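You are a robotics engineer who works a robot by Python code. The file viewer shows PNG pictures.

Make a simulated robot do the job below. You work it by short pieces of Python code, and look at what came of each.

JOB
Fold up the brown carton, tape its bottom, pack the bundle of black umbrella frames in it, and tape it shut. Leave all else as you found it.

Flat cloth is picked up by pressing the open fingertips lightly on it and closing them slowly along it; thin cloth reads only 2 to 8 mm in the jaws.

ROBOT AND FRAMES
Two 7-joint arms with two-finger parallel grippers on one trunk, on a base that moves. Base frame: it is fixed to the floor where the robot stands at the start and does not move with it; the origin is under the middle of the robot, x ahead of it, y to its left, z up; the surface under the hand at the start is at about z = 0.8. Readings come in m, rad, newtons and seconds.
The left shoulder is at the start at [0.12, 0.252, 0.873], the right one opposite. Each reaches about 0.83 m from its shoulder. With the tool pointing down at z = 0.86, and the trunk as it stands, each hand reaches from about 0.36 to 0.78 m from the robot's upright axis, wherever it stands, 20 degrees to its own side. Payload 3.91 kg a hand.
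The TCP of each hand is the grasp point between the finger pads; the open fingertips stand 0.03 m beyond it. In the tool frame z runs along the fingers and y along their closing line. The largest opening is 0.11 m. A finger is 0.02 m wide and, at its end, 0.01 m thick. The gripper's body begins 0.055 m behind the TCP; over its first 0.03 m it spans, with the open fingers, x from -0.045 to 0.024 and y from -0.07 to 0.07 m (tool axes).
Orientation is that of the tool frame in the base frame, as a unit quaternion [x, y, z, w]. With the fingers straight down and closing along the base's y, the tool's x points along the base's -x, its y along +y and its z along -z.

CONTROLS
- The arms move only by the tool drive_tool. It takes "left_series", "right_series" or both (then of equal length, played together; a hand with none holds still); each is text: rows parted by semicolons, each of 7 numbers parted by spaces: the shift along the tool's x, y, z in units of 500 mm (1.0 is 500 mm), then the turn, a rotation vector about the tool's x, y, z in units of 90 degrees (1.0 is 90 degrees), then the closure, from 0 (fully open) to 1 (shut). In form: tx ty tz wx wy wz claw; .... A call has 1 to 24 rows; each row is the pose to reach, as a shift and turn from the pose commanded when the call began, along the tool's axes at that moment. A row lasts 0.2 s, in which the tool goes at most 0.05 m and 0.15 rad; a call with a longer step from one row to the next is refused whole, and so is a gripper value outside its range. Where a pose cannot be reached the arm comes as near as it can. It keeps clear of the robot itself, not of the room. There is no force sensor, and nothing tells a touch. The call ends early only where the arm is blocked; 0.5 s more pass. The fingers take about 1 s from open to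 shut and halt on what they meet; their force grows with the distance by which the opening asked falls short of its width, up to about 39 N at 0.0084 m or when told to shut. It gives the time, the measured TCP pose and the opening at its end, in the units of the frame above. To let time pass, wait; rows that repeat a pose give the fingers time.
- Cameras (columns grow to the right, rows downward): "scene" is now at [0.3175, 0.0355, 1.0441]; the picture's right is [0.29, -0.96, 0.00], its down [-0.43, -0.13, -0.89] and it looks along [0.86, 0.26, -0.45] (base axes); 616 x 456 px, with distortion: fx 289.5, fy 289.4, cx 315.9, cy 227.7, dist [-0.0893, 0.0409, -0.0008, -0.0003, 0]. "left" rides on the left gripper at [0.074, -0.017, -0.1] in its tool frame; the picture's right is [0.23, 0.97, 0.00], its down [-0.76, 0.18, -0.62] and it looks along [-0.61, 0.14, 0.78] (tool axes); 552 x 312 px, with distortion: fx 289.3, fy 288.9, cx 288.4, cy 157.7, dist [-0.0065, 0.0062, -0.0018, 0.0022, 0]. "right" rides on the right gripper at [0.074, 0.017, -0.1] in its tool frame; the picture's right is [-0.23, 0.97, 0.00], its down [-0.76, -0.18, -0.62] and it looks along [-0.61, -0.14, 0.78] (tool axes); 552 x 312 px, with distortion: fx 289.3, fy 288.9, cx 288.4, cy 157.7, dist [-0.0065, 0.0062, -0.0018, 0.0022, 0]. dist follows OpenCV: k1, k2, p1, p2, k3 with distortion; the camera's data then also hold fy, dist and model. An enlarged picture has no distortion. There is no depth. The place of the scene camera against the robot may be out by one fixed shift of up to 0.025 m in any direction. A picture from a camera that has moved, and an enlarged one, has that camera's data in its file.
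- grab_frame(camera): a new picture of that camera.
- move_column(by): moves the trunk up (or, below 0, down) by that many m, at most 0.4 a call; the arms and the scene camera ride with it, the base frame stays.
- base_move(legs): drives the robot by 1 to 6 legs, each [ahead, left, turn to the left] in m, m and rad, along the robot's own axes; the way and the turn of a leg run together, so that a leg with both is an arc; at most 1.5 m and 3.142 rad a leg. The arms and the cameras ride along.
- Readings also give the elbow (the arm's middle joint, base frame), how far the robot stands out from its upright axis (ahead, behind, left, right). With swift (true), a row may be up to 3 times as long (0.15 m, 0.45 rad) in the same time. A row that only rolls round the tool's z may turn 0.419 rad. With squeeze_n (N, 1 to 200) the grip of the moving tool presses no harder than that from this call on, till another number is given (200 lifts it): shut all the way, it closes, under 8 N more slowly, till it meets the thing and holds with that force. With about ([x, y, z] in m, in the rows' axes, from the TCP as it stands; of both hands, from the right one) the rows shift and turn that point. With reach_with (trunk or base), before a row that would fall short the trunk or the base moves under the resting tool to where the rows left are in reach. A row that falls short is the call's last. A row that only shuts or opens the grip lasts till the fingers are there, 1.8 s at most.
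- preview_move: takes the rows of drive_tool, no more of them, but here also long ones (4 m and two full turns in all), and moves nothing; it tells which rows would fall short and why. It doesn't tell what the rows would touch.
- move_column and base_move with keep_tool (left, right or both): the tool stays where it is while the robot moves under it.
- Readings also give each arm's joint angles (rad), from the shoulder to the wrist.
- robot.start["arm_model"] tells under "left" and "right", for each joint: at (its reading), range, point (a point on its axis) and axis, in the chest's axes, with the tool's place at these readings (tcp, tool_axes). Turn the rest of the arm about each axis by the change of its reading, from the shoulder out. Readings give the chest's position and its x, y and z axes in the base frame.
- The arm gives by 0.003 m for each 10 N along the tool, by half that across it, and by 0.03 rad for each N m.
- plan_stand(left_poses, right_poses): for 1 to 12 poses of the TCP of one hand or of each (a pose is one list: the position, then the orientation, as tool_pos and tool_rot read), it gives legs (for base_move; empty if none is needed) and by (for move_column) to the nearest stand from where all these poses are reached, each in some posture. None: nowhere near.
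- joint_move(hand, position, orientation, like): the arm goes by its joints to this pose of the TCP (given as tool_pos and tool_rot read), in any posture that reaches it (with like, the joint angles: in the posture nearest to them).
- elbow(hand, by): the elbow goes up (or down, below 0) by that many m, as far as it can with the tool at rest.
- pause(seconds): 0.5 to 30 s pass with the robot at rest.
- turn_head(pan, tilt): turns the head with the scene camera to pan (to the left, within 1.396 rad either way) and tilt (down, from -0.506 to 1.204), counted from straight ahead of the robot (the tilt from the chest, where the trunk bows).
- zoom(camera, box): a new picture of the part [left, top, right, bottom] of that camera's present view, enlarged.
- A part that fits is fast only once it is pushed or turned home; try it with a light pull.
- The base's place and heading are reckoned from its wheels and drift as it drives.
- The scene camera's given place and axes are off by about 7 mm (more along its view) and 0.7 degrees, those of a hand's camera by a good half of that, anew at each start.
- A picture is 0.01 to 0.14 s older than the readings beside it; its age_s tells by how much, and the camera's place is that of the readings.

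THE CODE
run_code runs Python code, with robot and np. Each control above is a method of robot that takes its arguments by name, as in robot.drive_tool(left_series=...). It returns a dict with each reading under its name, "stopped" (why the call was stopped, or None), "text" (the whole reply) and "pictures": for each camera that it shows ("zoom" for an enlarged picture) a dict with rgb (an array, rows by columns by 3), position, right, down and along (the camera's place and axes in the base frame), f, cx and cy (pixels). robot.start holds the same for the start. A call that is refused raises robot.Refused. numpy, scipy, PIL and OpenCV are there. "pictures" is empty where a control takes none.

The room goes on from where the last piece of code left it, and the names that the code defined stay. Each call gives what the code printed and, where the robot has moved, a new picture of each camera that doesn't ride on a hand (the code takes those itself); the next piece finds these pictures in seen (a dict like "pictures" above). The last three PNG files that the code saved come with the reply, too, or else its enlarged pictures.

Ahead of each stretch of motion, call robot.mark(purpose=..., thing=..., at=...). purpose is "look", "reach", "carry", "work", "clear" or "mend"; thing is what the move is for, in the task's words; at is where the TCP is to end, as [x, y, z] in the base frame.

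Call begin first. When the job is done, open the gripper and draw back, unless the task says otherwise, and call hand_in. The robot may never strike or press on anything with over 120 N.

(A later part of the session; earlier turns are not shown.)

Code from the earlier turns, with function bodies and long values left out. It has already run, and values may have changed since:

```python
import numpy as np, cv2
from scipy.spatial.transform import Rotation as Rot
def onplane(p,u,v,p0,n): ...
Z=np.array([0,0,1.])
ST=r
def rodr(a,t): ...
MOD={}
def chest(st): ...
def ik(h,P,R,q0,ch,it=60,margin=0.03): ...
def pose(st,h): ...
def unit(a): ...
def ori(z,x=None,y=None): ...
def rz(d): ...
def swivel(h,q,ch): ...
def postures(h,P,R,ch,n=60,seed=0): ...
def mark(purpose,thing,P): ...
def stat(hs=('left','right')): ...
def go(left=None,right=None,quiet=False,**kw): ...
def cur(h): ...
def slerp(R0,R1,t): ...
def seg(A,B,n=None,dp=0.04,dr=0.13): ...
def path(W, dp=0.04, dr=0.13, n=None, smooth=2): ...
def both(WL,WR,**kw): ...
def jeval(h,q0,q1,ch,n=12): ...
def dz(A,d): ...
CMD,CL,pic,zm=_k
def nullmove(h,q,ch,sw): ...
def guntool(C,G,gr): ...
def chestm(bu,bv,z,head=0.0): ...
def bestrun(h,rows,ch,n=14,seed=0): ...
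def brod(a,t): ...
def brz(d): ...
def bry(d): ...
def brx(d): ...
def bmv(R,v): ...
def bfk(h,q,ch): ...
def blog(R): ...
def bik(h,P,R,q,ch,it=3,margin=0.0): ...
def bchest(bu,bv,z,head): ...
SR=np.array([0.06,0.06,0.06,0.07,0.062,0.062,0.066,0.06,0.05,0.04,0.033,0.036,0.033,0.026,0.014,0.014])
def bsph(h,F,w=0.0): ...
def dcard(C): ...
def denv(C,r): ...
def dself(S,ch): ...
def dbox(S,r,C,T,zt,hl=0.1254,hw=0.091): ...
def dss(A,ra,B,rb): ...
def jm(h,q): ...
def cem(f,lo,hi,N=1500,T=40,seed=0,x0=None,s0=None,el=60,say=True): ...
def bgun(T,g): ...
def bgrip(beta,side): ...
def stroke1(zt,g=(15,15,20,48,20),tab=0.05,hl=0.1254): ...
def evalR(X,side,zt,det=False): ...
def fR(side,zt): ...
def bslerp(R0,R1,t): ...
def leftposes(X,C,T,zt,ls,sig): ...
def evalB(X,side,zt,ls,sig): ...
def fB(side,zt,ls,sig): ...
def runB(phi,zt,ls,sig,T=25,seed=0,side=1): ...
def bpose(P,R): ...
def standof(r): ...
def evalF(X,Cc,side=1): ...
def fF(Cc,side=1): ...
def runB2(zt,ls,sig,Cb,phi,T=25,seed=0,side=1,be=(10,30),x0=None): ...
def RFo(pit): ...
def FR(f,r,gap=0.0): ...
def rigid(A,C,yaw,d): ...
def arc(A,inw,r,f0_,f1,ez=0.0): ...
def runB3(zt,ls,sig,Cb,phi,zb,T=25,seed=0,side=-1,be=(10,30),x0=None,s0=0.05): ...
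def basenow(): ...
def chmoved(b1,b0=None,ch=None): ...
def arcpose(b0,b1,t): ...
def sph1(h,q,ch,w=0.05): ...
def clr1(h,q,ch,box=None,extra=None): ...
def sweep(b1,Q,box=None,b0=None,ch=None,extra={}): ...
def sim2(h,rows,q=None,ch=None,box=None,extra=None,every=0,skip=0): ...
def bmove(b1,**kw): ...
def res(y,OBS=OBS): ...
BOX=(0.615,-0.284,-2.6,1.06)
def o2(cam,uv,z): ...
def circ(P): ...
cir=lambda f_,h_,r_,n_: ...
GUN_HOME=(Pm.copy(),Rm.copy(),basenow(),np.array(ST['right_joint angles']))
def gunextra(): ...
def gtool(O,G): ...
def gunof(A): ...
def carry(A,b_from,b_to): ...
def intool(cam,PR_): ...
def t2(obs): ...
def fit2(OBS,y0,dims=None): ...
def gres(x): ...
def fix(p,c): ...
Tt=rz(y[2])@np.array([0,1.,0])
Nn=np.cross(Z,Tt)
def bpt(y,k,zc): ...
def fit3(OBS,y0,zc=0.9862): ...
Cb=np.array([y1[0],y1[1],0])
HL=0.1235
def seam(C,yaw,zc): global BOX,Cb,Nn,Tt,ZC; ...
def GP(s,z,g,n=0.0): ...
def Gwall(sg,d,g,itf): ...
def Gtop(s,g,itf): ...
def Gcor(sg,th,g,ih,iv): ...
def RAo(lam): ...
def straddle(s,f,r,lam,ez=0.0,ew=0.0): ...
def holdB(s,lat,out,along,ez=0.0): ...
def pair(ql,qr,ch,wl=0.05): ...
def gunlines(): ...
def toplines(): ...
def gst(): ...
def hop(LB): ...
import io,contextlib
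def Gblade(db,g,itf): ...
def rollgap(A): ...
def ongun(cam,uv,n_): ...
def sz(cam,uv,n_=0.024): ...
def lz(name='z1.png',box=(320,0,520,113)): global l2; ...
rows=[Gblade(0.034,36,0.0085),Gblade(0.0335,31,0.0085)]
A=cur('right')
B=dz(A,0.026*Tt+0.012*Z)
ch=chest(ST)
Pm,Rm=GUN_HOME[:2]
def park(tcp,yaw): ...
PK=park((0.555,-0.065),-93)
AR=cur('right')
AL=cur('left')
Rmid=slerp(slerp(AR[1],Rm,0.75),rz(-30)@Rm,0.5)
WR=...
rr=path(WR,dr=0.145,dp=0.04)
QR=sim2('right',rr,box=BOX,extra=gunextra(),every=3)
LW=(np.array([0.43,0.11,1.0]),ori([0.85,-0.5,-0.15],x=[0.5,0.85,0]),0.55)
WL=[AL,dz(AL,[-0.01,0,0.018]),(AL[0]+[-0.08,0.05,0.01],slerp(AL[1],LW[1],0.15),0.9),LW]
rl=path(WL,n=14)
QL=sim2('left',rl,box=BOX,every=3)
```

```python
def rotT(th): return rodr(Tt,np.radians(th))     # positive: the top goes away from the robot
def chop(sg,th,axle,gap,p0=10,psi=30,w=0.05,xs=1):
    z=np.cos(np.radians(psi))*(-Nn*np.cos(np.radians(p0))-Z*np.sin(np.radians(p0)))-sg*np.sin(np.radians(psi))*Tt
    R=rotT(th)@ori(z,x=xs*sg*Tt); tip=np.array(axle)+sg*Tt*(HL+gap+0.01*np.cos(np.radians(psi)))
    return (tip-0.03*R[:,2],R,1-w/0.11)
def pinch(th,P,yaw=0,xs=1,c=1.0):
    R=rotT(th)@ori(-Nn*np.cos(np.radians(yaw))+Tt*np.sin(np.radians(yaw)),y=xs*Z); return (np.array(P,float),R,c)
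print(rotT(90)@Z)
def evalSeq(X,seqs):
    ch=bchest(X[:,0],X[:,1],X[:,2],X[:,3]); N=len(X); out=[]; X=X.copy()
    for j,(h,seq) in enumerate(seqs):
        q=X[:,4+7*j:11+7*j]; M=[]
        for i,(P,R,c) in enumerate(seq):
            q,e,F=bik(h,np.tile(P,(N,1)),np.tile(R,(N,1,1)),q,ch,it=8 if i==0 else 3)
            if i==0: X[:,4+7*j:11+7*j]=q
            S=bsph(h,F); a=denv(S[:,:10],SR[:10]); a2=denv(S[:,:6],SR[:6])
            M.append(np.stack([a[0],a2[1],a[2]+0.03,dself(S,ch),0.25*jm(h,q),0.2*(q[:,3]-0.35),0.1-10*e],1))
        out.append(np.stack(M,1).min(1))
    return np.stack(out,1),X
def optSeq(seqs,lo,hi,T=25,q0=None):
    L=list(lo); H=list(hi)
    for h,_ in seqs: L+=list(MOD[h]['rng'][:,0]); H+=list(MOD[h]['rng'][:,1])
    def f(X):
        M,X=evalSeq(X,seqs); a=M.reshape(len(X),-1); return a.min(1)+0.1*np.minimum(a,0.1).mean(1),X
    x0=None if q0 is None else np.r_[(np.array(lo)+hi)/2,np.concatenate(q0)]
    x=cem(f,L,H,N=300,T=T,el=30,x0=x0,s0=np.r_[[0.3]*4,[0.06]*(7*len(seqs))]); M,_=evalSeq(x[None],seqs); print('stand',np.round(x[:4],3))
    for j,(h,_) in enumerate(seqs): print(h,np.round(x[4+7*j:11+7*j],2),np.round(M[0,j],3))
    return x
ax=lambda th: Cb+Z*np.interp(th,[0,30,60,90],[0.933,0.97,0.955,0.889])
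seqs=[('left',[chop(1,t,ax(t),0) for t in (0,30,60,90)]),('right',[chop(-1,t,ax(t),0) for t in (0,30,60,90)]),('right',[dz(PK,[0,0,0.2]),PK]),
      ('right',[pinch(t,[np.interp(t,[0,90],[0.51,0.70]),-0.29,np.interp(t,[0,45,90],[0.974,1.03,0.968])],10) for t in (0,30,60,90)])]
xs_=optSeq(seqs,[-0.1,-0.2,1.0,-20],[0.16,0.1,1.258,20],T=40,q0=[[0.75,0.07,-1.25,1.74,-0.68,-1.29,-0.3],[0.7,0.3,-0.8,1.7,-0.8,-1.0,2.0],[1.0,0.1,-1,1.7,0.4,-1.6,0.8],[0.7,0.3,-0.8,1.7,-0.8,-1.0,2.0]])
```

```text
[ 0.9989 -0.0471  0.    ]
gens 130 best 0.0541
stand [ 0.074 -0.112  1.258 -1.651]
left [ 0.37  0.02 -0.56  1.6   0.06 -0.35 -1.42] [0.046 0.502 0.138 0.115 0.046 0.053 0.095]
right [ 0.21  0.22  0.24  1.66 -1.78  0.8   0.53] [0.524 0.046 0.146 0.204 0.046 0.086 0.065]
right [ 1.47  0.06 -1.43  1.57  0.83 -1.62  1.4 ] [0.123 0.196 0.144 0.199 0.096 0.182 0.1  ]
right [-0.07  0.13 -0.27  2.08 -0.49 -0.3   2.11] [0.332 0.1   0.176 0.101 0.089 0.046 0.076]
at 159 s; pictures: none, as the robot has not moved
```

```python
def align(a,b):
    v=np.cross(a,b); s=np.linalg.norm(v); return np.eye(3) if s<1e-9 else rodr(v/s,np.arctan2(s,a@b))
def rollto(R0,R1,t,sign,zmid=None):
    z0,z1=R0[:,2],R1[:,2]; zm_=unit(z0+z1) if zmid is None else unit(zmid)
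    def tr(t):
        R=R0; zp=z0
        for u in np.linspace(0,t,12)[1:]:
            z=unit((1-u)*(1-2*u)*z0+4*u*(1-u)*zm_+u*(2*u-1)*z1); R=align(zp,z)@R; zp=z
        return R
    D=tr(1).T@R1; a=np.degrees(np.arctan2(D[1,0],D[0,0]))
    if a*sign<0: a+=360*sign
    return tr(t)@rz(a*t)
BU=(0.08,-0.09,0.0); bn=basenow(); chU=chmoved(BU)
AR=cur('right'); AL=cur('left')
R1=(AR[0]+[0,0.0,0.105],rodr(Nn,np.radians(14))@AR[1],1.0); L1=(AL[0]+[-0.075,0.075,0.0],slerp(AL[1],LW[1],0.3),0.8)
rl,rr=both([AL,dz(AL,[-0.012,0.004,0.02]),L1],[AR,R1],dp=0.03)
QL=sim2('left',rl,box=BOX,skip=1); QR=sim2('right',rr,box=BOX,extra=gunextra()); print('gamma',np.degrees(np.arctan2(gunof(R1)[1][:,1]@Tt,gunof(R1)[1][2,1])),[pair(a_,b_,ch).min() for a_,b_ in zip(QL,QR)])
sweep(BU,dict(left=QL[-1],right=QR[-1]),BOX,extra={'right':gunextra()})
A2=carry(R1,bn,BU); L2=carry(L1,bn,BU)
def gunpath(A2,PK,n=22,zmid=(0.75,0,-0.66),mid=(0.58,-0.2,1.22)):
    Ps=path([(A2[0],np.eye(3),1),(np.array(mid),np.eye(3),1),(PK[0]+[0,-0.03,0.27],np.eye(3),1),(PK[0]+[0,0,0.12],np.eye(3),1)],n=n)
    return [(p_[0],rollto(A2[1],PK[1],(i+1)/n,1,zmid),1.0) for i,p_ in enumerate(Ps)]
rr2=gunpath(A2,PK)+seg(dz(PK,[0,0,0.12]),dz(PK,[0,0,0.02]),3)
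print(max(Rot.from_matrix(a_[1].T@b_[1]).magnitude() for a_,b_ in zip([A2]+rr2[:-1],rr2)))
QR2=sim2('right',rr2,QR[-1],chU,BOX,gunextra(),every=3)
LW=(np.array([0.46,0.12,0.99]),ori([0.85,-0.5,-0.15],x=[0.5,0.85,0]),0.55)
rl2=path([L2,LW],n=12); QL2=sim2('left',rl2,QL[-1],chU,BOX,every=3)
print([pair(QL2[min(i,len(QL2)-1)],q,chU).min() for i,q in enumerate(QR2)])
```

```text
left n 5 [card wall table box self joint] [0.134 0.449 0.111 0.011 0.059 0.456] err 0.0000 end q [ 0.72  0.23 -1.47  2.06 -0.76 -1.55  0.83] sw 43
right n 5 [card wall table box self joint] [ 0.107  0.277  0.14  -0.01   0.129  0.267] err 0.0000 end q [ 1.88  0.01 -1.58  1.71  0.5  -1.74 -2.35] sw 97
gamma 45.00000000000001 [np.float64(0.052), np.float64(0.064), np.float64(0.08), np.float64(0.106), np.float64(0.139)]
left sweep [card wall table box self joint] [0.134 0.448 0.111 0.062 0.059 0.456] end [ 0.449 -0.121  1.   ]
right sweep [card wall table box self joint] [0.146 0.236 0.245 0.059 0.129 0.267] end [ 0.582 -0.018  1.241]
0.18523533730711106
0 [ 1.83  0.07 -1.52  1.77  0.49 -1.76 -2.22] sw 93 [0.148 0.224 0.224 0.049 0.133 0.251] e 0.0000
3 [ 1.68  0.23 -1.33  1.91  0.48 -1.8  -1.85] sw 80 [0.128 0.169 0.194 0.06  0.142 0.208] e 0.0000
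6 [ 1.5   0.35 -1.12  2.02  0.5  -1.84 -1.48] sw 68 [0.096 0.127 0.208 0.072 0.153 0.167] e 0.0000
9 [ 1.3   0.31 -1.01  2.03  0.41 -1.89 -1.05] sw 57 [0.036 0.141 0.219 0.058 0.169 0.114] e 0.0000
12 [ 1.13  0.14 -0.93  1.95  0.27 -1.94 -0.61] sw 46 [-0.017  0.194  0.206  0.096  0.175  0.069] e 0.0000
15 [ 0.95  0.01 -0.86  1.86  0.11 -1.92 -0.2 ] sw 33 [-0.001  0.234  0.182  0.067  0.171  0.088] e 0.0000
18 [ 0.78 -0.11 -0.76  1.74 -0.05 -1.85  0.21] sw 20 [0.014 0.245 0.145 0.051 0.148 0.158] e 0.0000
21 [ 0.65 -0.24 -0.64  1.6  -0.18 -1.75  0.62] sw 7 [0.059 0.257 0.091 0.041 0.111 0.164] e 0.0000
24 [ 0.56 -0.19 -0.67  1.42 -0.2  -1.48  0.68] sw 7 [ 0.075  0.253 -0.009  0.026  0.099  0.207] e 0.0000
right n 25 [card wall table box self joint] [-0.019  0.12  -0.009  0.026  0.099  0.068] err 0.0000 end q [ 0.56 -0.19 -0.67  1.42 -0.2  -1.48  0.68] sw 7
0 [ 0.75  0.32 -1.5   2.11 -0.75 -1.52  0.78] sw 47 [0.205 0.472 0.156 0.073 0.064 0.405] e 0.0000
3 [ 0.84  0.58 -1.59  2.23 -0.75 -1.38  0.65] sw 61 [0.16  0.545 0.149 0.12  0.087 0.281] e 0.0000
6 [ 0.93  0.84 -1.68  2.3  -0.8  -1.18  0.55] sw 78 [0.127 0.564 0.149 0.173 0.132 0.212] e 0.0000
9 [ 1.02  1.08 -1.76  2.31 -0.91 -0.93  0.49] sw 96 [0.112 0.562 0.145 0.229 0.19  0.203] e 0.0000
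left n 12 [card wall table box self joint] [0.112 0.472 0.141 0.073 0.064 0.2  ] err 0.0000 end q [ 1.07  1.23 -1.78  2.28 -1.02 -0.74  0.48] sw 105
[np.float64(0.121), np.float64(0.107), np.float64(0.096), np.float64(0.09), np.float64(0.088), np.float64(0.089), np.float64(0.096), np.float64(0.103), np.float64(0.107), np.float64(0.114), np.float64(0.126), np.float64(0.136), np.float64(0.122), np.float64(0.113), np.float64(0.108), np.float64(0.108), np.float64(0.112), np.float64(0.119), np.float64(0.129), np.float64(0.119), np.float64(0.111), np.float64(0.106), np.float64(0.099), np.float64(0.1), np.float64(0.108)]
at 159 s; pictures: none, as the robot has not moved
```

```python
R1=(AR[0]+[0,-0.04,0.105],rodr(Nn,np.radians(-14))@AR[1],1.0); L1=(AL[0]+[-0.07,0.085,-0.01],slerp(AL[1],LW[1],0.3),0.8)
rl,rr=both([AL,dz(AL,[-0.015,0.006,0.022]),L1],[AR,dz(AR,[0,0.0,0.06]),R1],dp=0.03)
QL=sim2('left',rl,box=BOX,skip=1); QR=sim2('right',rr,box=BOX,extra=gunextra(),every=1); print([pair(a_,b_,ch).min() for a_,b_ in zip(QL,QR)])
sweep(BU,dict(left=QL[-1],right=QR[-1]),BOX,extra={'right':gunextra()})
A2=carry(R1,bn,BU); L2=carry(L1,bn,BU)
from scipy.interpolate import PchipInterpolator
def gunpath(A2,PK,n=24,zmid=(0.75,-0.1,-0.6)):
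    Pf=PchipInterpolator([0,0.35,0.65,0.88,1],[A2[0],(0.60,-0.25,1.235),(0.585,-0.21,1.16),PK[0]+[0.005,-0.035,0.215],PK[0]+[0,0,0.12]])
    return [(Pf(t),rollto(A2[1],PK[1],min(t/0.95,1),1,zmid),1.0) for t in np.arange(1,n+1)/n]
rr2=gunpath(A2,PK,27)+seg(dz(PK,[0,0,0.12]),dz(PK,[0,0,0.02]),3)
print(max(Rot.from_matrix(a_[1].T@b_[1]).magnitude() for a_,b_ in zip([A2]+rr2[:-1],rr2)),max(np.linalg.norm(a_[0]-b_[0]) for a_,b_ in zip([A2]+rr2[:-1],rr2)))
QR2=sim2('right',rr2,QR[-1],chU,BOX,gunextra(),every=3)
LW=(np.array([0.47,0.09,0.93]),ori([0.85,-0.5,-0.15],x=[0.5,0.85,0]),0.55)
rl2=path([L2,LW],n=12); QL2=sim2('left',rl2,QL[-1],chU,BOX,every=3)
print(np.array([pair(QL2[min(i,len(QL2)-1)],q,chU).min() for i,q in enumerate(QR2)]))
```

```text
left n 5 [card wall table box self joint] [0.134 0.452 0.111 0.01  0.062 0.453] err 0.0000 end q [ 0.71  0.27 -1.47  2.06 -0.77 -1.52  0.85] sw 44
0 [ 1.7   0.05 -1.61  1.76  0.39 -1.65 -2.12] sw 91 [0.11  0.273 0.138 0.008 0.161 0.358] e 0.0000
1 [ 1.73  0.06 -1.57  1.76  0.43 -1.66 -2.14] sw 90 [0.127 0.271 0.161 0.008 0.16  0.351] e 0.0000
2 [ 1.75  0.09 -1.52  1.78  0.47 -1.64 -2.15] sw 89 [0.146 0.26  0.179 0.014 0.151 0.362] e 0.0000
3 [ 1.75  0.15 -1.45  1.81  0.51 -1.61 -2.14] sw 87 [0.157 0.243 0.192 0.024 0.148 0.393] e 0.0000
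4 [ 1.75  0.21 -1.38  1.83  0.55 -1.58 -2.13] sw 84 [0.159 0.226 0.206 0.036 0.149 0.43 ] e 0.0000
right n 5 [card wall table box self joint] [0.11  0.226 0.138 0.008 0.148 0.351] err 0.0000 end q [ 1.75  0.21 -1.38  1.83  0.55 -1.58 -2.13] sw 84
[np.float64(0.055), np.float64(0.065), np.float64(0.078), np.float64(0.095), np.float64(0.115)]
left sweep [card wall table box self joint] [0.135 0.459 0.111 0.067 0.062 0.453] end [ 0.451 -0.11   0.99 ]
right sweep [card wall table box self joint] [0.121 0.178 0.206 0.036 0.149 0.43 ] end [ 0.597 -0.055  1.241]
0.144056941363752 0.03397886857229807
0 [ 1.71  0.28 -1.34  1.89  0.55 -1.61 -2.03] sw 82 [0.134 0.153 0.203 0.056 0.154 0.395] e 0.0000
3 [ 1.61  0.47 -1.2   2.01  0.55 -1.68 -1.76] sw 74 [0.156 0.092 0.21  0.043 0.168 0.324] e 0.0000
6 [ 1.51  0.56 -1.05  2.06  0.57 -1.74 -1.47] sw 68 [0.152 0.062 0.236 0.065 0.185 0.267] e 0.0000
9 [ 1.43  0.53 -0.94  2.04  0.54 -1.83 -1.15] sw 62 [0.126 0.069 0.276 0.097 0.193 0.179] e 0.0000
12 [ 1.34  0.44 -0.87  2.02  0.47 -1.92 -0.8 ] sw 56 [0.116 0.095 0.283 0.097 0.194 0.086] e 0.0000
15 [ 1.25  0.36 -0.84  2.    0.41 -1.98 -0.41] sw 51 [0.131 0.121 0.263 0.089 0.198 0.03 ] e 0.0000
18 [ 1.23  0.31 -0.92  1.96  0.44 -1.97  0.09] sw 52 [0.117 0.137 0.254 0.082 0.205 0.032] e 0.0000
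21 [ 1.14  0.16 -0.95  1.85  0.38 -1.97  0.53] sw 47 [0.069 0.189 0.219 0.076 0.196 0.036] e 0.0000
24 [ 0.97  0.02 -0.91  1.71  0.26 -1.89  0.87] sw 36 [0.057 0.233 0.154 0.059 0.185 0.118] e 0.0000
27 [ 0.84 -0.   -0.97  1.55  0.17 -1.67  0.98] sw 34 [0.068 0.236 0.057 0.027 0.172 0.341] e 0.0000
right n 30 [card wall table box self joint] [ 0.055  0.06  -0.009  0.026  0.154  0.03 ] err 0.0000 end q [ 0.77  0.   -1.01  1.42  0.12 -1.49  1.  ] sw 34
0 [ 0.73  0.35 -1.51  2.09 -0.77 -1.48  0.81] sw 48 [0.194 0.479 0.144 0.077 0.066 0.424] e 0.0000
3 [ 0.81  0.56 -1.61  2.15 -0.8  -1.34  0.71] sw 61 [0.151 0.543 0.125 0.115 0.091 0.364] e 0.0000
6 [ 0.89  0.76 -1.71  2.17 -0.87 -1.16  0.62] sw 77 [0.113 0.558 0.111 0.159 0.132 0.348] e 0.0000
9 [ 0.97  0.94 -1.79  2.14 -0.99 -0.97  0.56] sw 93 [0.083 0.554 0.096 0.204 0.184 0.374] e 0.0000
left n 12 [card wall table box self joint] [0.074 0.479 0.083 0.077 0.066 0.348] err 0.0000 end q [ 1.02  1.04 -1.84  2.1  -1.1  -0.83  0.53] sw 103
[0.106 0.106 0.112 0.123 0.138 0.156 0.175 0.195 0.216 0.237 0.258 0.279
 0.284 0.277 0.269 0.263 0.257 0.251 0.242 0.229 0.214 0.199 0.184 0.173
 0.155 0.128 0.109 0.088 0.074 0.067]
at 159 s; pictures: none, as the robot has not moved
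```

```python
for zmid in ((0.88,-0.1,-0.45),(0.88,0.1,-0.45),(0.92,0,-0.38)):
    rr2=gunpath(A2,PK,27,zmid)+seg(dz(PK,[0,0,0.12]),dz(PK,[0,0,0.02]),3); print(zmid,round(max(Rot.from_matrix(a_[1].T@b_[1]).magnitude() for a_,b_ in zip([A2]+rr2[:-1],rr2)),3)); QR2=sim2('right',rr2,QR[-1],chU,BOX,gunextra())
mark('clear','the carton, with its bottom taped',rr[-1][0])
go(left=rl,right=rr)
s1=zm('scene',[300,140,500,310],'z1.png',2)
mark('carry','tape gun, to a free place on the bench',A2[0])
r=bmove(BU); stat()
```

```text
(0.88, -0.1, -0.45) 0.153
right n 30 [card wall table box self joint] [ 0.055  0.05  -0.009  0.026  0.104  0.035] err 0.0000 end q [ 0.57 -0.18 -0.69  1.42 -0.18 -1.48  0.71] sw 9
(0.88, 0.1, -0.45) 0.155
right n 30 [card wall table box self joint] [ 0.052  0.026 -0.009  0.026  0.113  0.093] err 0.0000 end q [ 0.6  -0.14 -0.74  1.42 -0.13 -1.49  0.75] sw 13
(0.92, 0, -0.38) 0.158
right n 30 [card wall table box self joint] [ 0.053  0.034 -0.009  0.026  0.103  0.092] err 0.0000 end q [ 0.57 -0.18 -0.68  1.42 -0.18 -1.48  0.7 ] sw 8
left P [ 0.4639 -0.0893  0.9894] err mm [-1.2  2.2 -0.2] deg [-0.   0.1  0. ] w 0.0217 q [ 0.71  0.28 -1.48  2.07 -0.77 -1.52  0.86] sw 44 clr [0.131 0.507 0.106 0.445]
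right P [ 0.62   -0.0898  1.2411] err mm [-1.1  1.7  0.2] deg [ 0.1 -0.1  0.2] w 0.0218 q [ 1.75  0.2  -1.38  1.83  0.55 -1.58 -2.12] sw 84 clr [0.198 0.222 0.406 0.427]
t 161.3 chest [0.1117 0.0629 1.2577] out [0.555, 0.28, 0.376, 0.347]
stopped None base [ 0.076 -0.087 -0.536]
left P [ 0.4481 -0.1083  0.9894] err mm [0. 0. 0.] deg [0. 0. 0.] w 0.0217 q [ 0.71  0.28 -1.48  2.07 -0.77 -1.52  0.86] sw 44 clr [0.233 0.453 0.15  0.445]
right P [ 0.5945 -0.0557  1.2414] err mm [0. 0. 0.] deg [0. 0. 0.] w 0.0218 q [ 1.75  0.2  -1.38  1.83  0.55 -1.58 -2.13] sw 84 clr [0.22  0.173 0.394 0.429]
t 163.5 chest [ 0.0644 -0.088   1.2573] out [0.555, 0.28, 0.376, 0.346]
at 163 s; pictures: scene, z1.png
```

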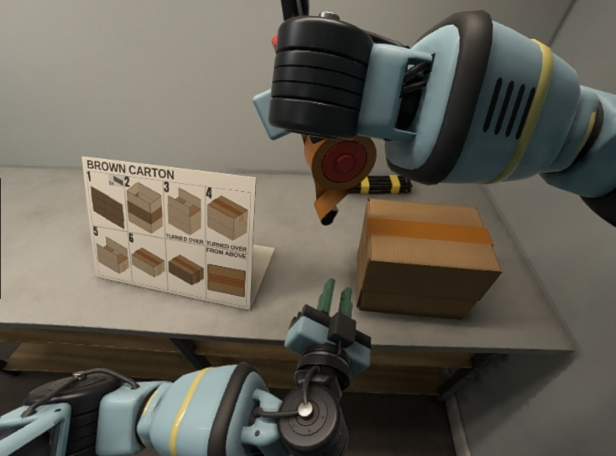

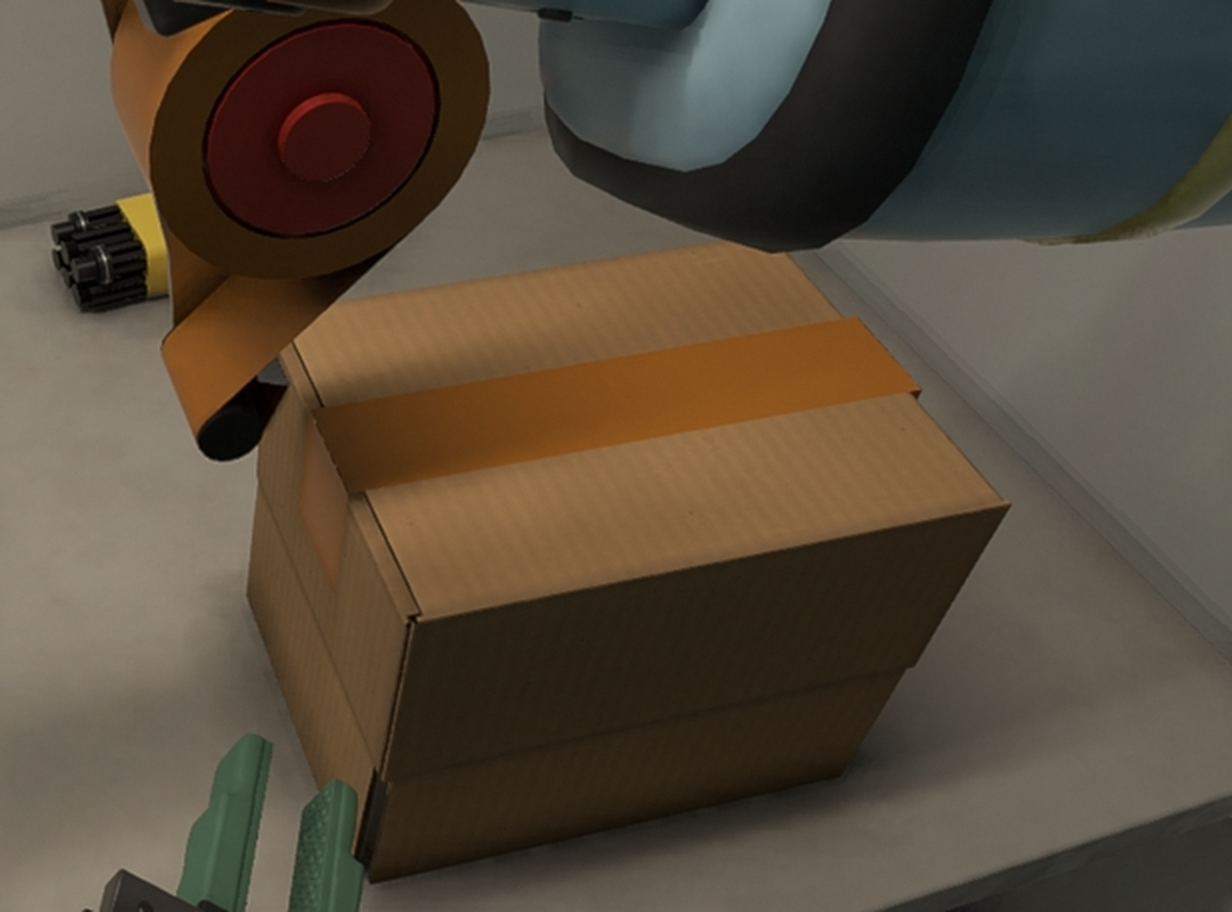

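```python
print('tab end',np.round(onplane(s1,335/2,588/2,Cb+Tt*HL,Tt),3),np.round(onplane(s1,300/2,505/2,Cb+Tt*HL,Tt),3))
s1=zm('scene',[340,180,530,330],'z1.png',2); s2=zm('scene',[190,160,350,330],'z2.png',2); b=pic('left','left.png')
```

```text
tab end [ 0.6   -0.169  0.932] [ 0.646 -0.171  0.935]
at 163 s; pictures: z1.png, z2.png, left.png
```

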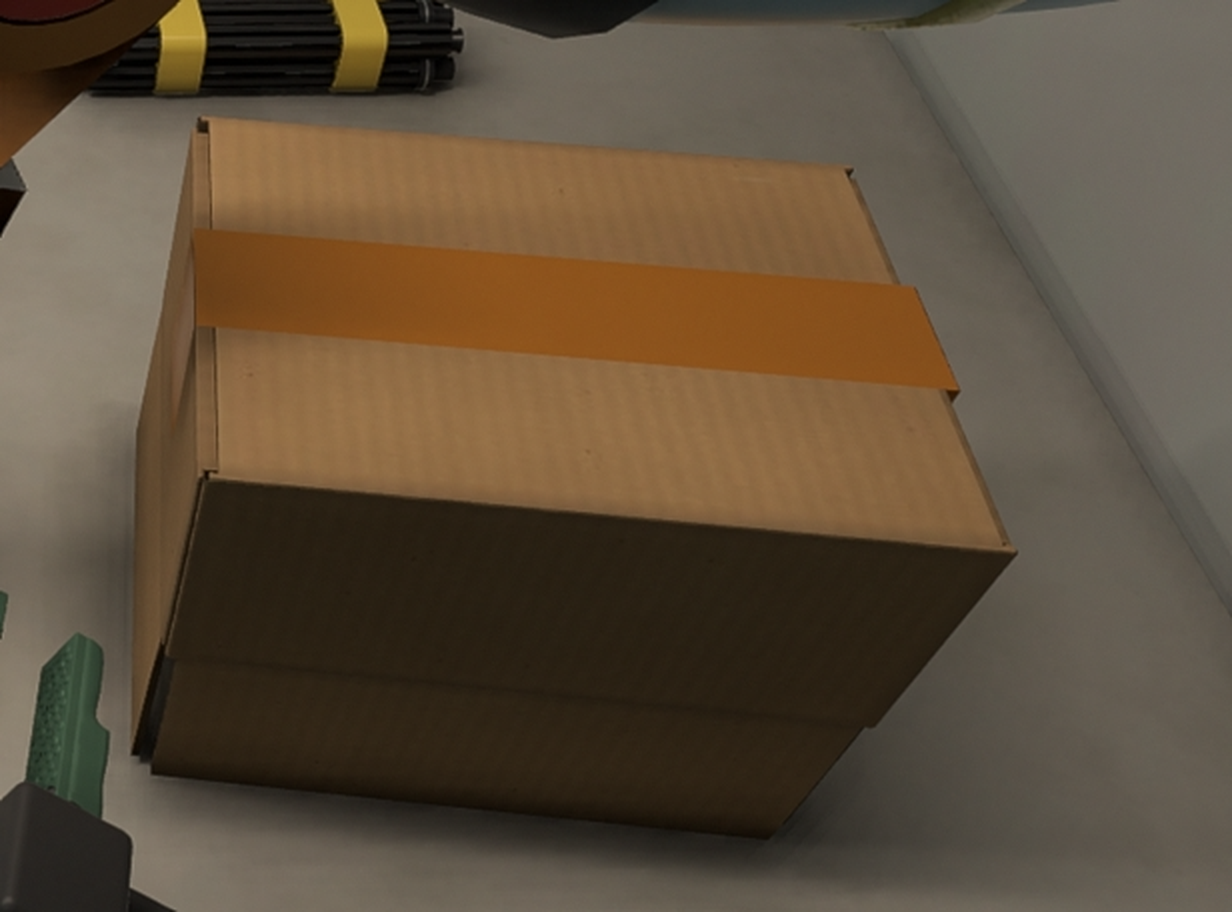

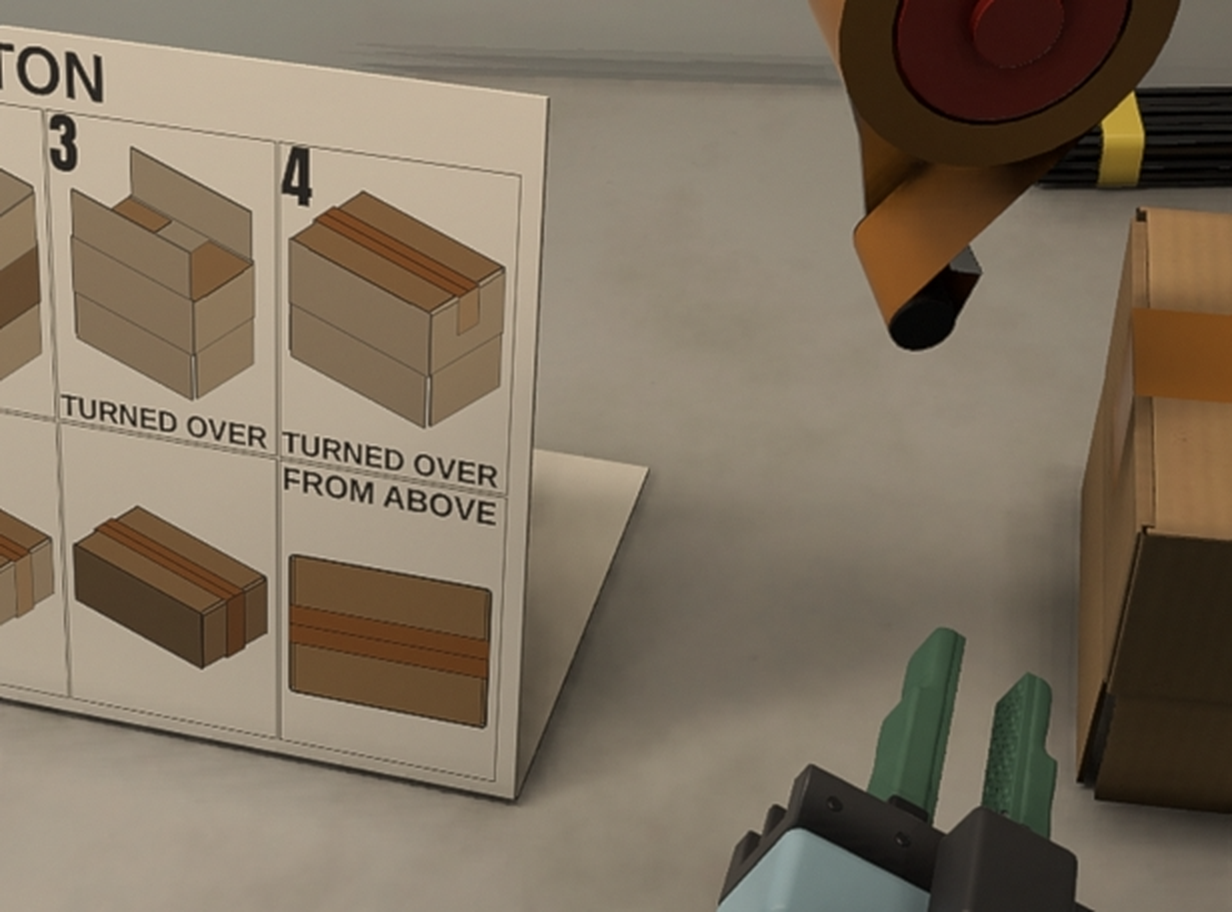

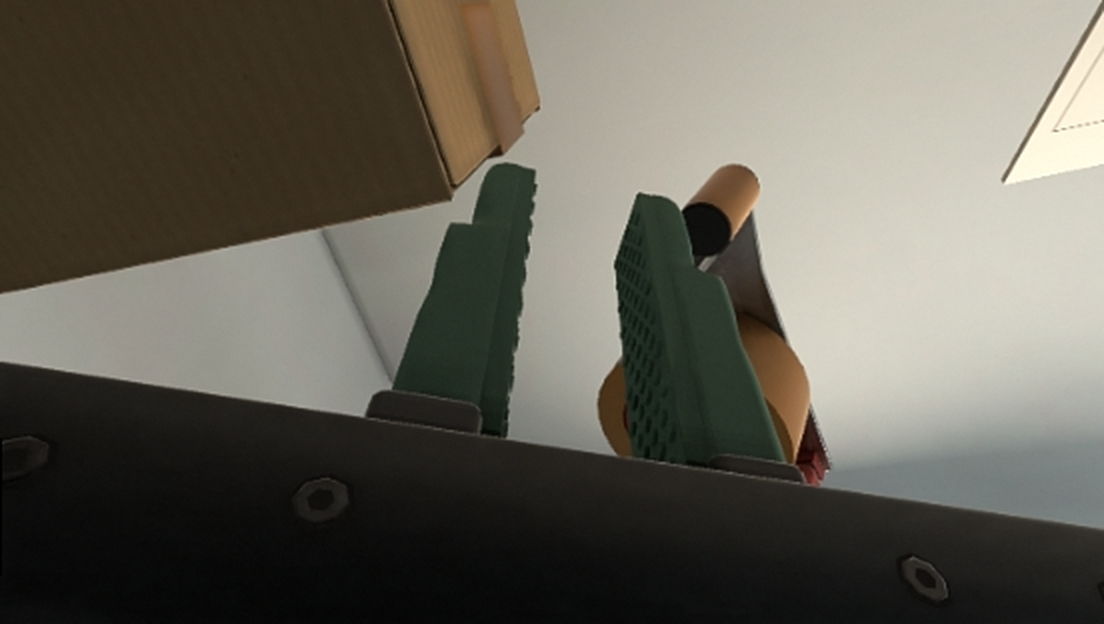

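```python
y=fit3([(s1,'Fc+',(203,120)),(s1,'Fc-',(850,171)),(s1,'Nc+',(208,475)),(s1,'Nc-',(1013,550)),(b,'Nc+',(453,197)),(b,'Fc+',(537,110))],[0.615,-0.29,-2.7,90,90,0])
print('card',o2(s2,(516,799),0.803),o2(s2,(648,467),0.803),t2([(s2,(549,98)),(b,(1004,182))]))
seam(y[:2],y[2],0.9862); ch=chest(ST)
A2=cur('right'); L2=cur('left'); PK=park((0.555,-0.066),-93)
def gunpath(A2,PK,n=24,zmid=(0.75,-0.1,-0.6)):
    Pf=PchipInterpolator([0,0.35,0.65,0.88,1],[A2[0],(0.62,-0.235,1.22),(0.605,-0.205,1.15),PK[0]+[0.02,-0.035,0.21],PK[0]+[0.003,0,0.12]])
    return [(Pf(t),rollto(A2[1],PK[1],min(t/0.97,1),1,zmid),1.0) for t in np.arange(1,n+1)/n]
for zmid in ((0.8,0,-0.6),(0.84,0.05,-0.54)):
    rr2=gunpath(A2,PK,26,zmid)+seg(dz(PK,[0.003,0,0.12]),dz(PK,[0,0,0.012]),4); print(zmid,round(max(Rot.from_matrix(a_[1].T@b_[1]).magnitude() for a_,b_ in zip([A2]+rr2[:-1],rr2)),3)); QR2=sim2('right',rr2,box=BOX,extra=gunextra())
rl2=path([L2,LW],n=10); QL2=sim2('left',rl2,box=BOX); print(min(pair(QL2[min(i,len(QL2)-1)],q,ch).min() for i,q in enumerate(QR2)))
```

```text
[ 0.6111 -0.2979 -3.8659 90.     90.     -0.0007] rms 1.5
card [0.5192 0.0793 0.803 ] [0.7091 0.0484 0.803 ] (array([0.6702, 0.0516, 1.0657]), [0.0023, 0.0023])
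(0.8, 0, -0.6) 0.148
right n 30 [card wall table box self joint] [ 0.051  0.062 -0.017  0.028  0.115  0.094] err 0.0000 end q [ 0.61 -0.14 -0.75  1.39 -0.12 -1.46  0.76] sw 14
(0.84, 0.05, -0.54) 0.152
right n 30 [card wall table box self joint] [ 0.05   0.053 -0.017  0.028  0.112  0.133] err 0.0000 end q [ 0.6  -0.15 -0.74  1.39 -0.14 -1.46  0.75] sw 12
left n 10 [card wall table box self joint] [0.074 0.486 0.083 0.083 0.067 0.342] err 0.0000 end q [ 1.02  1.04 -1.84  2.11 -1.1  -0.84  0.53] sw 103
0.068
at 163 s; pictures: none, as the robot has not moved
```

```python
rr2=gunpath(A2,PK,26,(0.8,0,-0.6))+seg(dz(PK,[0.003,0,0.12]),dz(PK,[0,0,0.012]),3)+[dz(PK,[0,0,-0.0005])]
mark('carry','tape gun, to a free place on the bench',PK[0])
go(left=rl2,right=rr2)
c=pic('right','right.png'); s2=zm('scene',[230,200,430,350],'z1.png',2)
```

```text
NOT RUN: right hand would fall short: row 19, 20, 21, 22, 23, 24 (row 19: joint 3, 7 at its end (1 is at the shoulder); short by 0.009 m and 1.047 rad; the last pose is in reach with the trunk moved by -0.05 m; with reach_with the robot looks for a place from which the rows are in reach)
Traceback (most recent call last):
  File "code162", line 3, in <module>
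    go(left=rl2,right=rr2)
    ~~^^^^^^^^^^^^^^^^^^^^
RuntimeError: preview
at 163 s; pictures: scene
```

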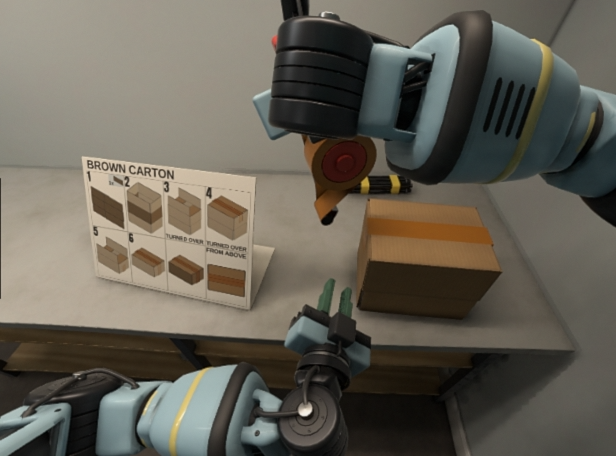

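```python
print([round(np.degrees(Rot.from_matrix(A2[1].T@r_[1]).magnitude())) for r_ in rr2])
go(left=rl2,right=rr2[:13],quiet=True)
go(right=rr2[13:])
c=pic('right','right.png'); s2=zm('scene',[230,200,430,350],'z1.png',2)
```

```text
[8, 16, 24, 33, 41, 49, 57, 65, 73, 81, 90, 98, 106, 114, 122, 131, 139, 147, 155, 163, 171, 179, 173, 165, 157, 155, 155, 155, 155, 155]
right P [ 0.5555 -0.0642  0.8357] err mm [0.5 1.8 0.1] deg [ 0.2 -0.1  0.7] w 0.0218 q [ 0.59 -0.14 -0.75  1.36 -0.12 -1.42  0.75] sw 13 clr [0.072 0.249 0.07  0.26 ]
t 170.2 chest [ 0.0621 -0.0886  1.2592] out [0.503, 0.28, 0.596, 0.314]
at 170 s; pictures: scene, right.png, z1.png
```

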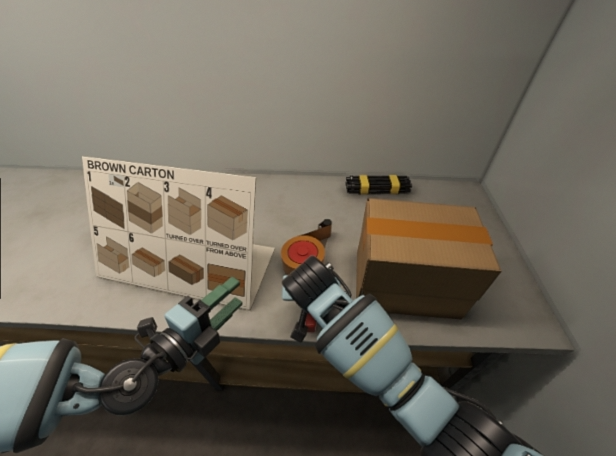

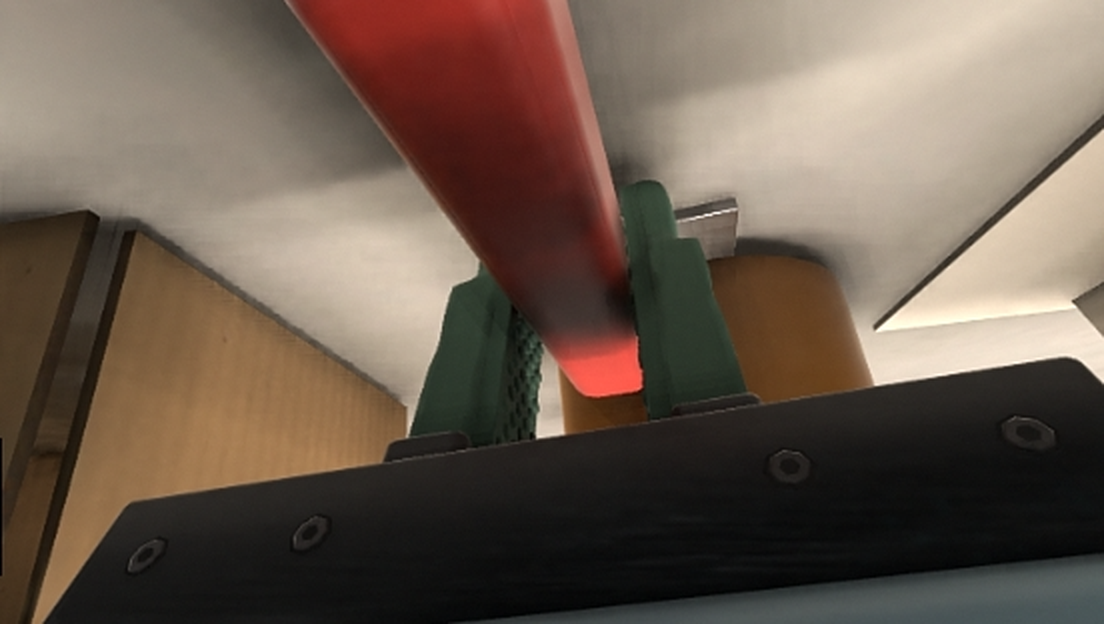

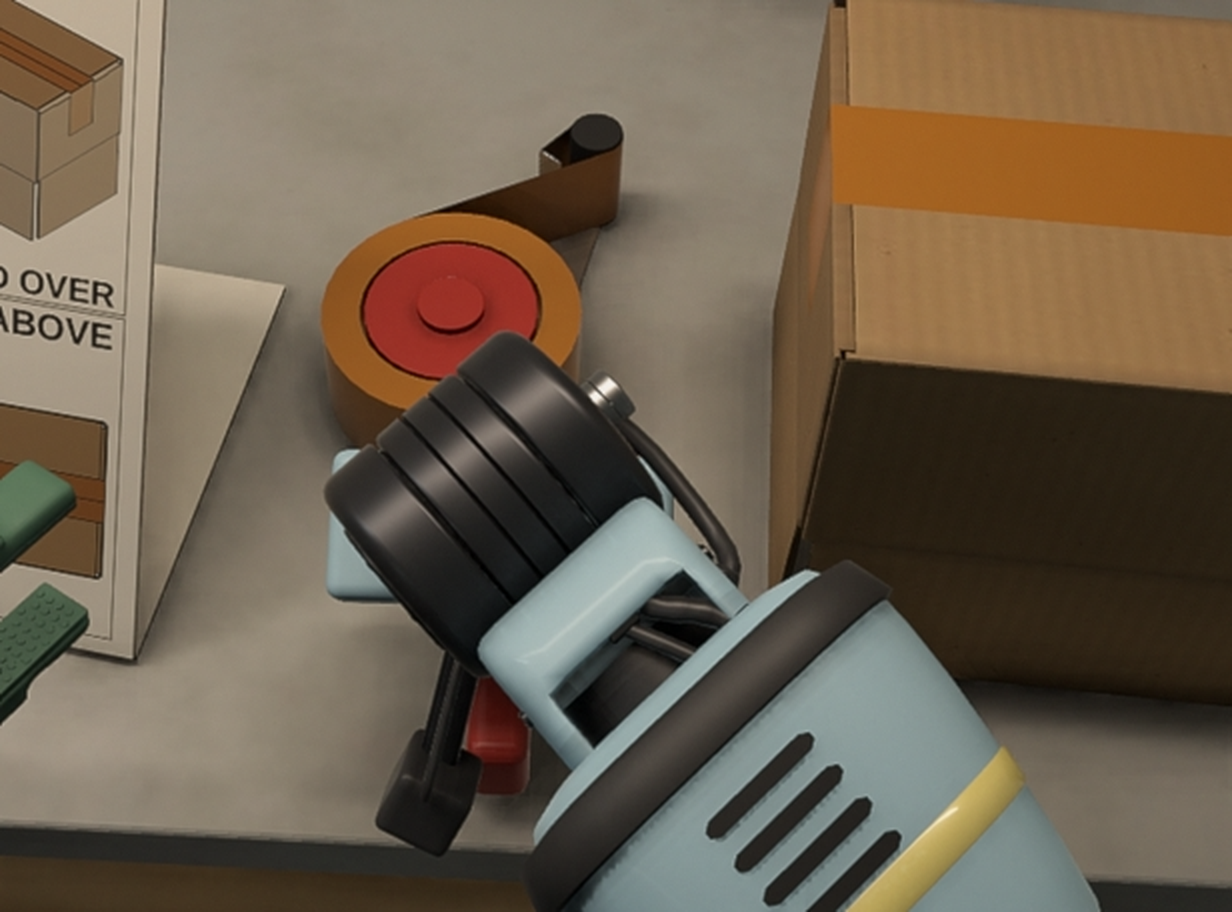

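```python
PKm=pose(ST,'right'); ch=chest(ST); AR=cur('right'); AL=cur('left'); p0=6
AX0=Cb+Z*0.933
def axl(th): return Cb+Z*float(PchipInterpolator([0,12,34,60,80,90],[0.933,0.955,0.972,0.955,0.915,0.892])(th))+Nn*0.012*th/90
R0=chop(-1,0,AX0,0.016,p0); L0=chop(1,0,AX0,0.016,p0)
B=(AR[0]+[0,0,-0.0015],AR[1],1.0); Bo=(B[0],B[1],0.5)
WR=[Bo,(Bo[0]-0.09*Bo[1][:,2],Bo[1],0.5),(np.array([0.49,-0.2,1.0]),slerp(Bo[1],R0[1],0.4),0.55),(np.array([0.47,-0.42,0.97]),slerp(Bo[1],R0[1],0.9),0.55),(R0[0]+0.06*Nn-0.01*Tt,R0[1],R0[2]),R0]
rr=path(WR,dr=0.135); QR=sim2('right',rr,box=BOX,every=3)
n1=len(rr); rl=[AL]*(n1-10)+path([AL,(L0[0]+0.075*Nn+0.03*Tt,L0[1],L0[2]),L0],n=10); QL=sim2('left',rl,box=BOX)
print(min(pair(a_,b_,ch)[0] for a_,b_ in zip(QL,QR)))
ths=[0,4,12,20,28,36,44,52,60,68,76,83,88,90]
rl2=[chop(1,t,axl(t),-0.002,p0) for t in ths]; rr2=[chop(-1,t,axl(t),-0.002,p0) for t in ths]
QL2=sim2('left',rl2,QL[-1],every=3); QR2=sim2('right',rr2,QR[-1],every=3)
```

```text
0 [ 0.57 -0.14 -0.76  1.49 -0.14 -1.54  0.75] sw 12 [0.088 0.248 0.036 0.031 0.106 0.266] e 0.0000
3 [ 0.56  0.04 -0.86  1.9  -0.18 -1.74  0.57] sw 21 [0.17  0.226 0.115 0.027 0.124 0.266] e 0.0000
6 [ 0.57  0.33 -0.93  2.17 -0.21 -1.66  0.37] sw 34 [0.244 0.133 0.153 0.006 0.133 0.341] e 0.0000
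9 [ 0.51  0.71 -0.96  2.33 -0.26 -1.35  0.27] sw 52 [0.324 0.02  0.163 0.008 0.156 0.179] e 0.0000
12 [ 0.38  1.11 -0.94  2.31 -0.53 -0.86  0.38] sw 81 [ 0.405 -0.068  0.145  0.009  0.222  0.203] e 0.0001
15 [ 0.17  1.3  -0.78  2.05 -1.35 -0.5   0.99] sw 103 [ 0.482 -0.096  0.11  -0.002  0.315  0.465] e 0.0000
18 [ 0.5   1.11 -0.92  1.6  -2.15 -0.38  1.7 ] sw 94 [ 0.504 -0.07   0.069  0.016  0.364  0.709] e 0.0001
right n 19 [card wall table box self joint] [ 0.088 -0.096  0.036 -0.002  0.104  0.161] err 0.0002 end q [ 0.5   1.11 -0.92  1.6  -2.15 -0.38  1.7 ] sw 94
left n 19 [card wall table box self joint] [0.06  0.425 0.069 0.016 0.188 0.419] err 0.0001 end q [ 1.11  0.34 -1.71  1.53 -0.81 -0.76  0.44] sw 80
0.064
0 [ 1.11  0.3  -1.71  1.5  -0.79 -0.77  0.42] sw 79 [0.077 0.426 0.069 9.    0.217 0.697] e 0.0000
3 [ 1.33  0.34 -1.73  1.68 -0.08 -0.76  0.17] sw 86 [0.087 0.428 0.138 9.    0.226 0.741] e 0.0000
6 [ 1.6   0.3  -1.85  1.61  0.71 -0.64 -0.01] sw 98 [0.089 0.427 0.161 9.    0.25  0.7  ] e 0.0001
9 [ 1.67  0.19 -1.92  1.31  1.67 -0.63 -0.61] sw 105 [0.078 0.393 0.137 9.    0.265 0.592] e 0.0002
12 [ 1.5   0.02 -1.77  0.82  2.04 -1.   -1.  ] sw 96 [0.052 0.359 0.091 9.    0.257 0.426] e 0.0001
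left n 14 [card wall table box self joint] [0.05  0.356 0.069 9.    0.217 0.394] err 0.0002 end q [ 1.48 -0.01 -1.75  0.74  2.07 -1.05 -1.04] sw 95
0 [ 0.47  1.08 -0.87  1.63 -2.11 -0.33  1.61] sw 90 [ 0.486 -0.064  0.069  9.     0.357  0.755] e 0.0000
3 [ 0.43  1.15 -0.63  1.82 -1.9   0.21  1.65] sw 82 [ 0.484 -0.077  0.138  9.     0.362  0.698] e 0.0001
6 [ 0.67  1.12 -0.66  1.76 -1.72  0.75  1.77] sw 76 [ 0.484 -0.074  0.161  9.     0.371  0.75 ] e 0.0000
9 [ 0.9   0.96 -0.75  1.49 -1.6   1.2   1.82] sw 69 [ 0.485 -0.044  0.136  9.     0.373  0.806] e 0.0000
12 [ 1.05  0.76 -0.85  1.09 -1.55  1.49  1.77] sw 66 [0.488 0.003 0.091 9.    0.371 0.518] e 0.0000
right n 14 [card wall table box self joint] [ 0.484 -0.079  0.069  9.     0.357  0.491] err 0.0001 end q [ 1.07  0.74 -0.86  1.03 -1.55  1.52  1.76] sw 66
at 170 s; pictures: none, as the robot has not moved
```

```python
Rup=(Bo[0]-0.11*Bo[1][:,2]+[-0.01,0,0.02],slerp(Bo[1],R0[1],0.1),0.55)
Qup=sim2('right',path([Bo,(Bo[0]-0.06*Bo[1][:,2],Bo[1],0.55),Rup]),box=BOX); qa=Qup[-1]
Rpre=(R0[0]+0.115*Nn+0.0*Tt+0.02*Z,R0[1],R0[2]); app=path([Rpre,(R0[0]+0.05*Nn-0.003*Tt,R0[1],R0[2]),R0])
def jlin(h,q0,q1,box,n=14,ch=None):
    return np.round(np.min([clr1(h,q0*(1-t)+q1*t,ch or chest(ST),box) for t in np.linspace(0,1,n)],0),3)
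for q in postures('right',Rpre[0],Rpre[1],ch,n=50):
    sw=swivel('right',q,ch)
    if not -30<sw<50: continue
    with contextlib.redirect_stdout(io.StringIO()): Q=sim2('right',app+rr2,q)
    w=np.min([clr1('right',x,ch) for x in Q],0)
    print(np.round(q,2),'sw %.0f'%sw,'run',np.round(w[[1,4,5]],3),'end',np.round(Q[-1],2),'j',jlin('right',qa,q,BOX))
```

```text
right n 4 [card wall table box self joint] [0.086 0.245 0.032 0.031 0.098 0.21 ] err 0.0000 end q [ 0.58 -0.1  -0.88  1.81 -0.22 -1.8   0.65] sw 16
[ 0.3  -0.31  1.03  1.98  1.19 -1.58 -2.88] sw -24 run [0.03  0.117 0.03 ] end [ 0.88  0.3   0.15  1.03  0.65 -1.98 -1.6 ] j [ 0.14   0.038  0.107 -0.041  0.096  0.093]
[ 0.27 -0.29  1.    1.98  1.2  -1.55 -2.87] sw -22 run [0.03  0.118 0.03 ] end [ 0.88  0.3   0.15  1.03  0.65 -1.98 -1.6 ] j [ 0.14   0.038  0.107 -0.043  0.096  0.109]
[ 0.17 -0.22  0.87  1.98  1.28 -1.42 -2.82] sw -12 run [0.03  0.123 0.03 ] end [ 0.88  0.3   0.15  1.03  0.65 -1.98 -1.6 ] j [ 0.14   0.038  0.104 -0.034  0.098  0.178]
[-0.03 -0.    0.63  1.98  1.45 -1.11 -2.76] sw 9 run [0.03  0.151 0.065] end [ 0.87  0.35  0.06  1.03  0.75 -1.94 -1.56] j [ 0.14   0.038  0.078 -0.026  0.098  0.21 ]
[-0.12  0.13  0.53  1.98  1.54 -0.95 -2.74] sw 19 run [0.03  0.174 0.139] end [ 0.88  0.44 -0.11  1.03  0.94 -1.87 -1.49] j [ 0.14   0.038  0.064 -0.014  0.098  0.21 ]
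[ 0.34 -0.33  1.07  1.98 -1.98  1.62  0.24] sw -27 run [0.03  0.117 0.03 ] end [ 0.88  0.3   0.15  1.03 -2.49  1.98  1.54] j [0.13  0.038 0.107 0.018 0.096 0.072]
[ 0.17 -0.22  0.88  1.98 -1.86  1.42  0.32] sw -12 run [0.03  0.122 0.03 ] end [ 0.88  0.3   0.15  1.03 -2.49  1.98  1.54] j [0.131 0.038 0.107 0.01  0.098 0.185]
[ 0.05 -0.11  0.74  1.98 -1.77  1.26  0.36] sw -1 run [0.03  0.135 0.03 ] end [ 0.88  0.3   0.15  1.03 -2.49  1.98  1.54] j [ 0.133  0.038  0.107 -0.008  0.098  0.21 ]
at 170 s; pictures: none, as the robot has not moved
```

```python
def withsw(h,P,R,q,sw,ch):
    q,e=ik(h,P,R,np.array(q,float),ch); return nullmove(h,q,ch,sw)
for up,back,hi in ((0.02,0.115,0.06),(0.05,0.115,0.09),(0.07,0.10,0.12),(0.05,0.14,0.05),(0.09,0.05,0.14)):
    Rup=(Bo[0]-0.11*Bo[1][:,2]+[-0.01,0,up],slerp(Bo[1],R0[1],0.15),0.55)
    with contextlib.redirect_stdout(io.StringIO()): qa=sim2('right',path([Bo,(Bo[0]-0.06*Bo[1][:,2],Bo[1],0.55),Rup]))[-1]
    Rpre=(R0[0]+back*Nn+hi*Z,R0[1],R0[2]); app=path([Rpre,(R0[0]+0.03*Nn+0.01*Z,R0[1],R0[2]),R0])
    for sw in (5,15):
        q=withsw('right',Rpre[0],Rpre[1],[0.0,0,0.6,1.98,-1.7,1.1,0.4],sw,ch)
        with contextlib.redirect_stdout(io.StringIO()): Q=sim2('right',app+rr2,q)
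        w=np.min([clr1('right',x,ch) for x in Q],0)
        print(up,back,hi,np.round(q,2),'run',np.round(w[[1,4,5]],3),'end',np.round(Q[-1],2),'j',jlin('right',qa,q,BOX),jeval('right',qa,q,ch)[1:])
```

```text
0.02 0.115 0.06 [ 0.01 -0.01  0.67  2.08 -1.77  1.19  0.52] run [0.03  0.143 0.044] end [ 0.88  0.32  0.12  1.03 -2.45  1.96  1.56] j [ 0.135  0.038  0.122 -0.001  0.102  0.236] (np.float64(0.206), np.float64(0.0))
0.02 0.115 0.06 [-0.07  0.09  0.59  2.08 -1.71  1.04  0.55] run [0.03  0.162 0.103] end [ 0.87  0.39 -0.03  1.03 -2.29  1.9   1.62] j [ 0.137  0.038  0.122 -0.02   0.102  0.236] (np.float64(0.18), np.float64(0.0))
0.05 0.115 0.09 [ 0.03  0.01  0.68  2.15 -1.8   1.21  0.63] run [0.03  0.146 0.044] end [ 0.88  0.32  0.12  1.03 -2.45  1.96  1.56] j [0.143 0.038 0.152 0.027 0.106 0.156] (np.float64(0.206), np.float64(0.0))
0.05 0.115 0.09 [-0.04  0.11  0.6   2.15 -1.75  1.07  0.66] run [0.03  0.164 0.098] end [ 0.87  0.39 -0.01  1.03 -2.3   1.91  1.62] j [0.144 0.038 0.152 0.01  0.106 0.156] (np.float64(0.183), np.float64(0.0))
0.07 0.1 0.12 [ 0.09  0.06  0.65  2.18 -1.85  1.21  0.74] run [0.03  0.157 0.05 ] end [ 0.88  0.32  0.1   1.03 -2.43  1.96  1.57] j [0.148 0.037 0.172 0.048 0.106 0.103] (np.float64(0.201), np.float64(0.0))
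0.07 0.1 0.12 [ 0.02  0.17  0.58  2.18 -1.8   1.08  0.78] run [0.03  0.175 0.106] end [ 0.87  0.4  -0.03  1.03 -2.28  1.9   1.62] j [0.15  0.037 0.172 0.032 0.106 0.103] (np.float64(0.179), np.float64(0.0))
0.05 0.14 0.05 [-0.03 -0.07  0.73  2.11 -1.73  1.23  0.47] run [0.03  0.129 0.031] end [ 0.88  0.3   0.15  1.03 -2.49  1.98  1.54] j [0.141 0.04  0.146 0.015 0.106 0.156] (np.float64(0.219), np.float64(0.0))
0.05 0.14 0.05 [-0.12  0.03  0.64  2.11 -1.67  1.09  0.49] run [0.03  0.148 0.086] end [ 0.87  0.37  0.01  1.03 -2.33  1.92  1.61] j [ 0.143  0.04   0.146 -0.008  0.105  0.156] (np.float64(0.194), np.float64(0.0))
0.09 0.05 0.14 [ 0.22  0.15  0.56  2.08 -1.92  1.17  0.82] run [0.03  0.176 0.068] end [ 0.87  0.35  0.06  1.03 -2.38  1.94  1.59] j [0.153 0.034 0.189 0.064 0.106 0.052] (np.float64(0.191), np.float64(0.0))
0.09 0.05 0.14 [ 0.15  0.27  0.48  2.08 -1.87  1.03  0.87] run [0.03  0.193 0.131] end [ 0.87  0.43 -0.09  1.03 -2.22  1.88  1.65] j [0.154 0.034 0.189 0.046 0.106 0.052] (np.float64(0.167), np.float64(0.0))
at 170 s; pictures: none, as the robot has not moved
```

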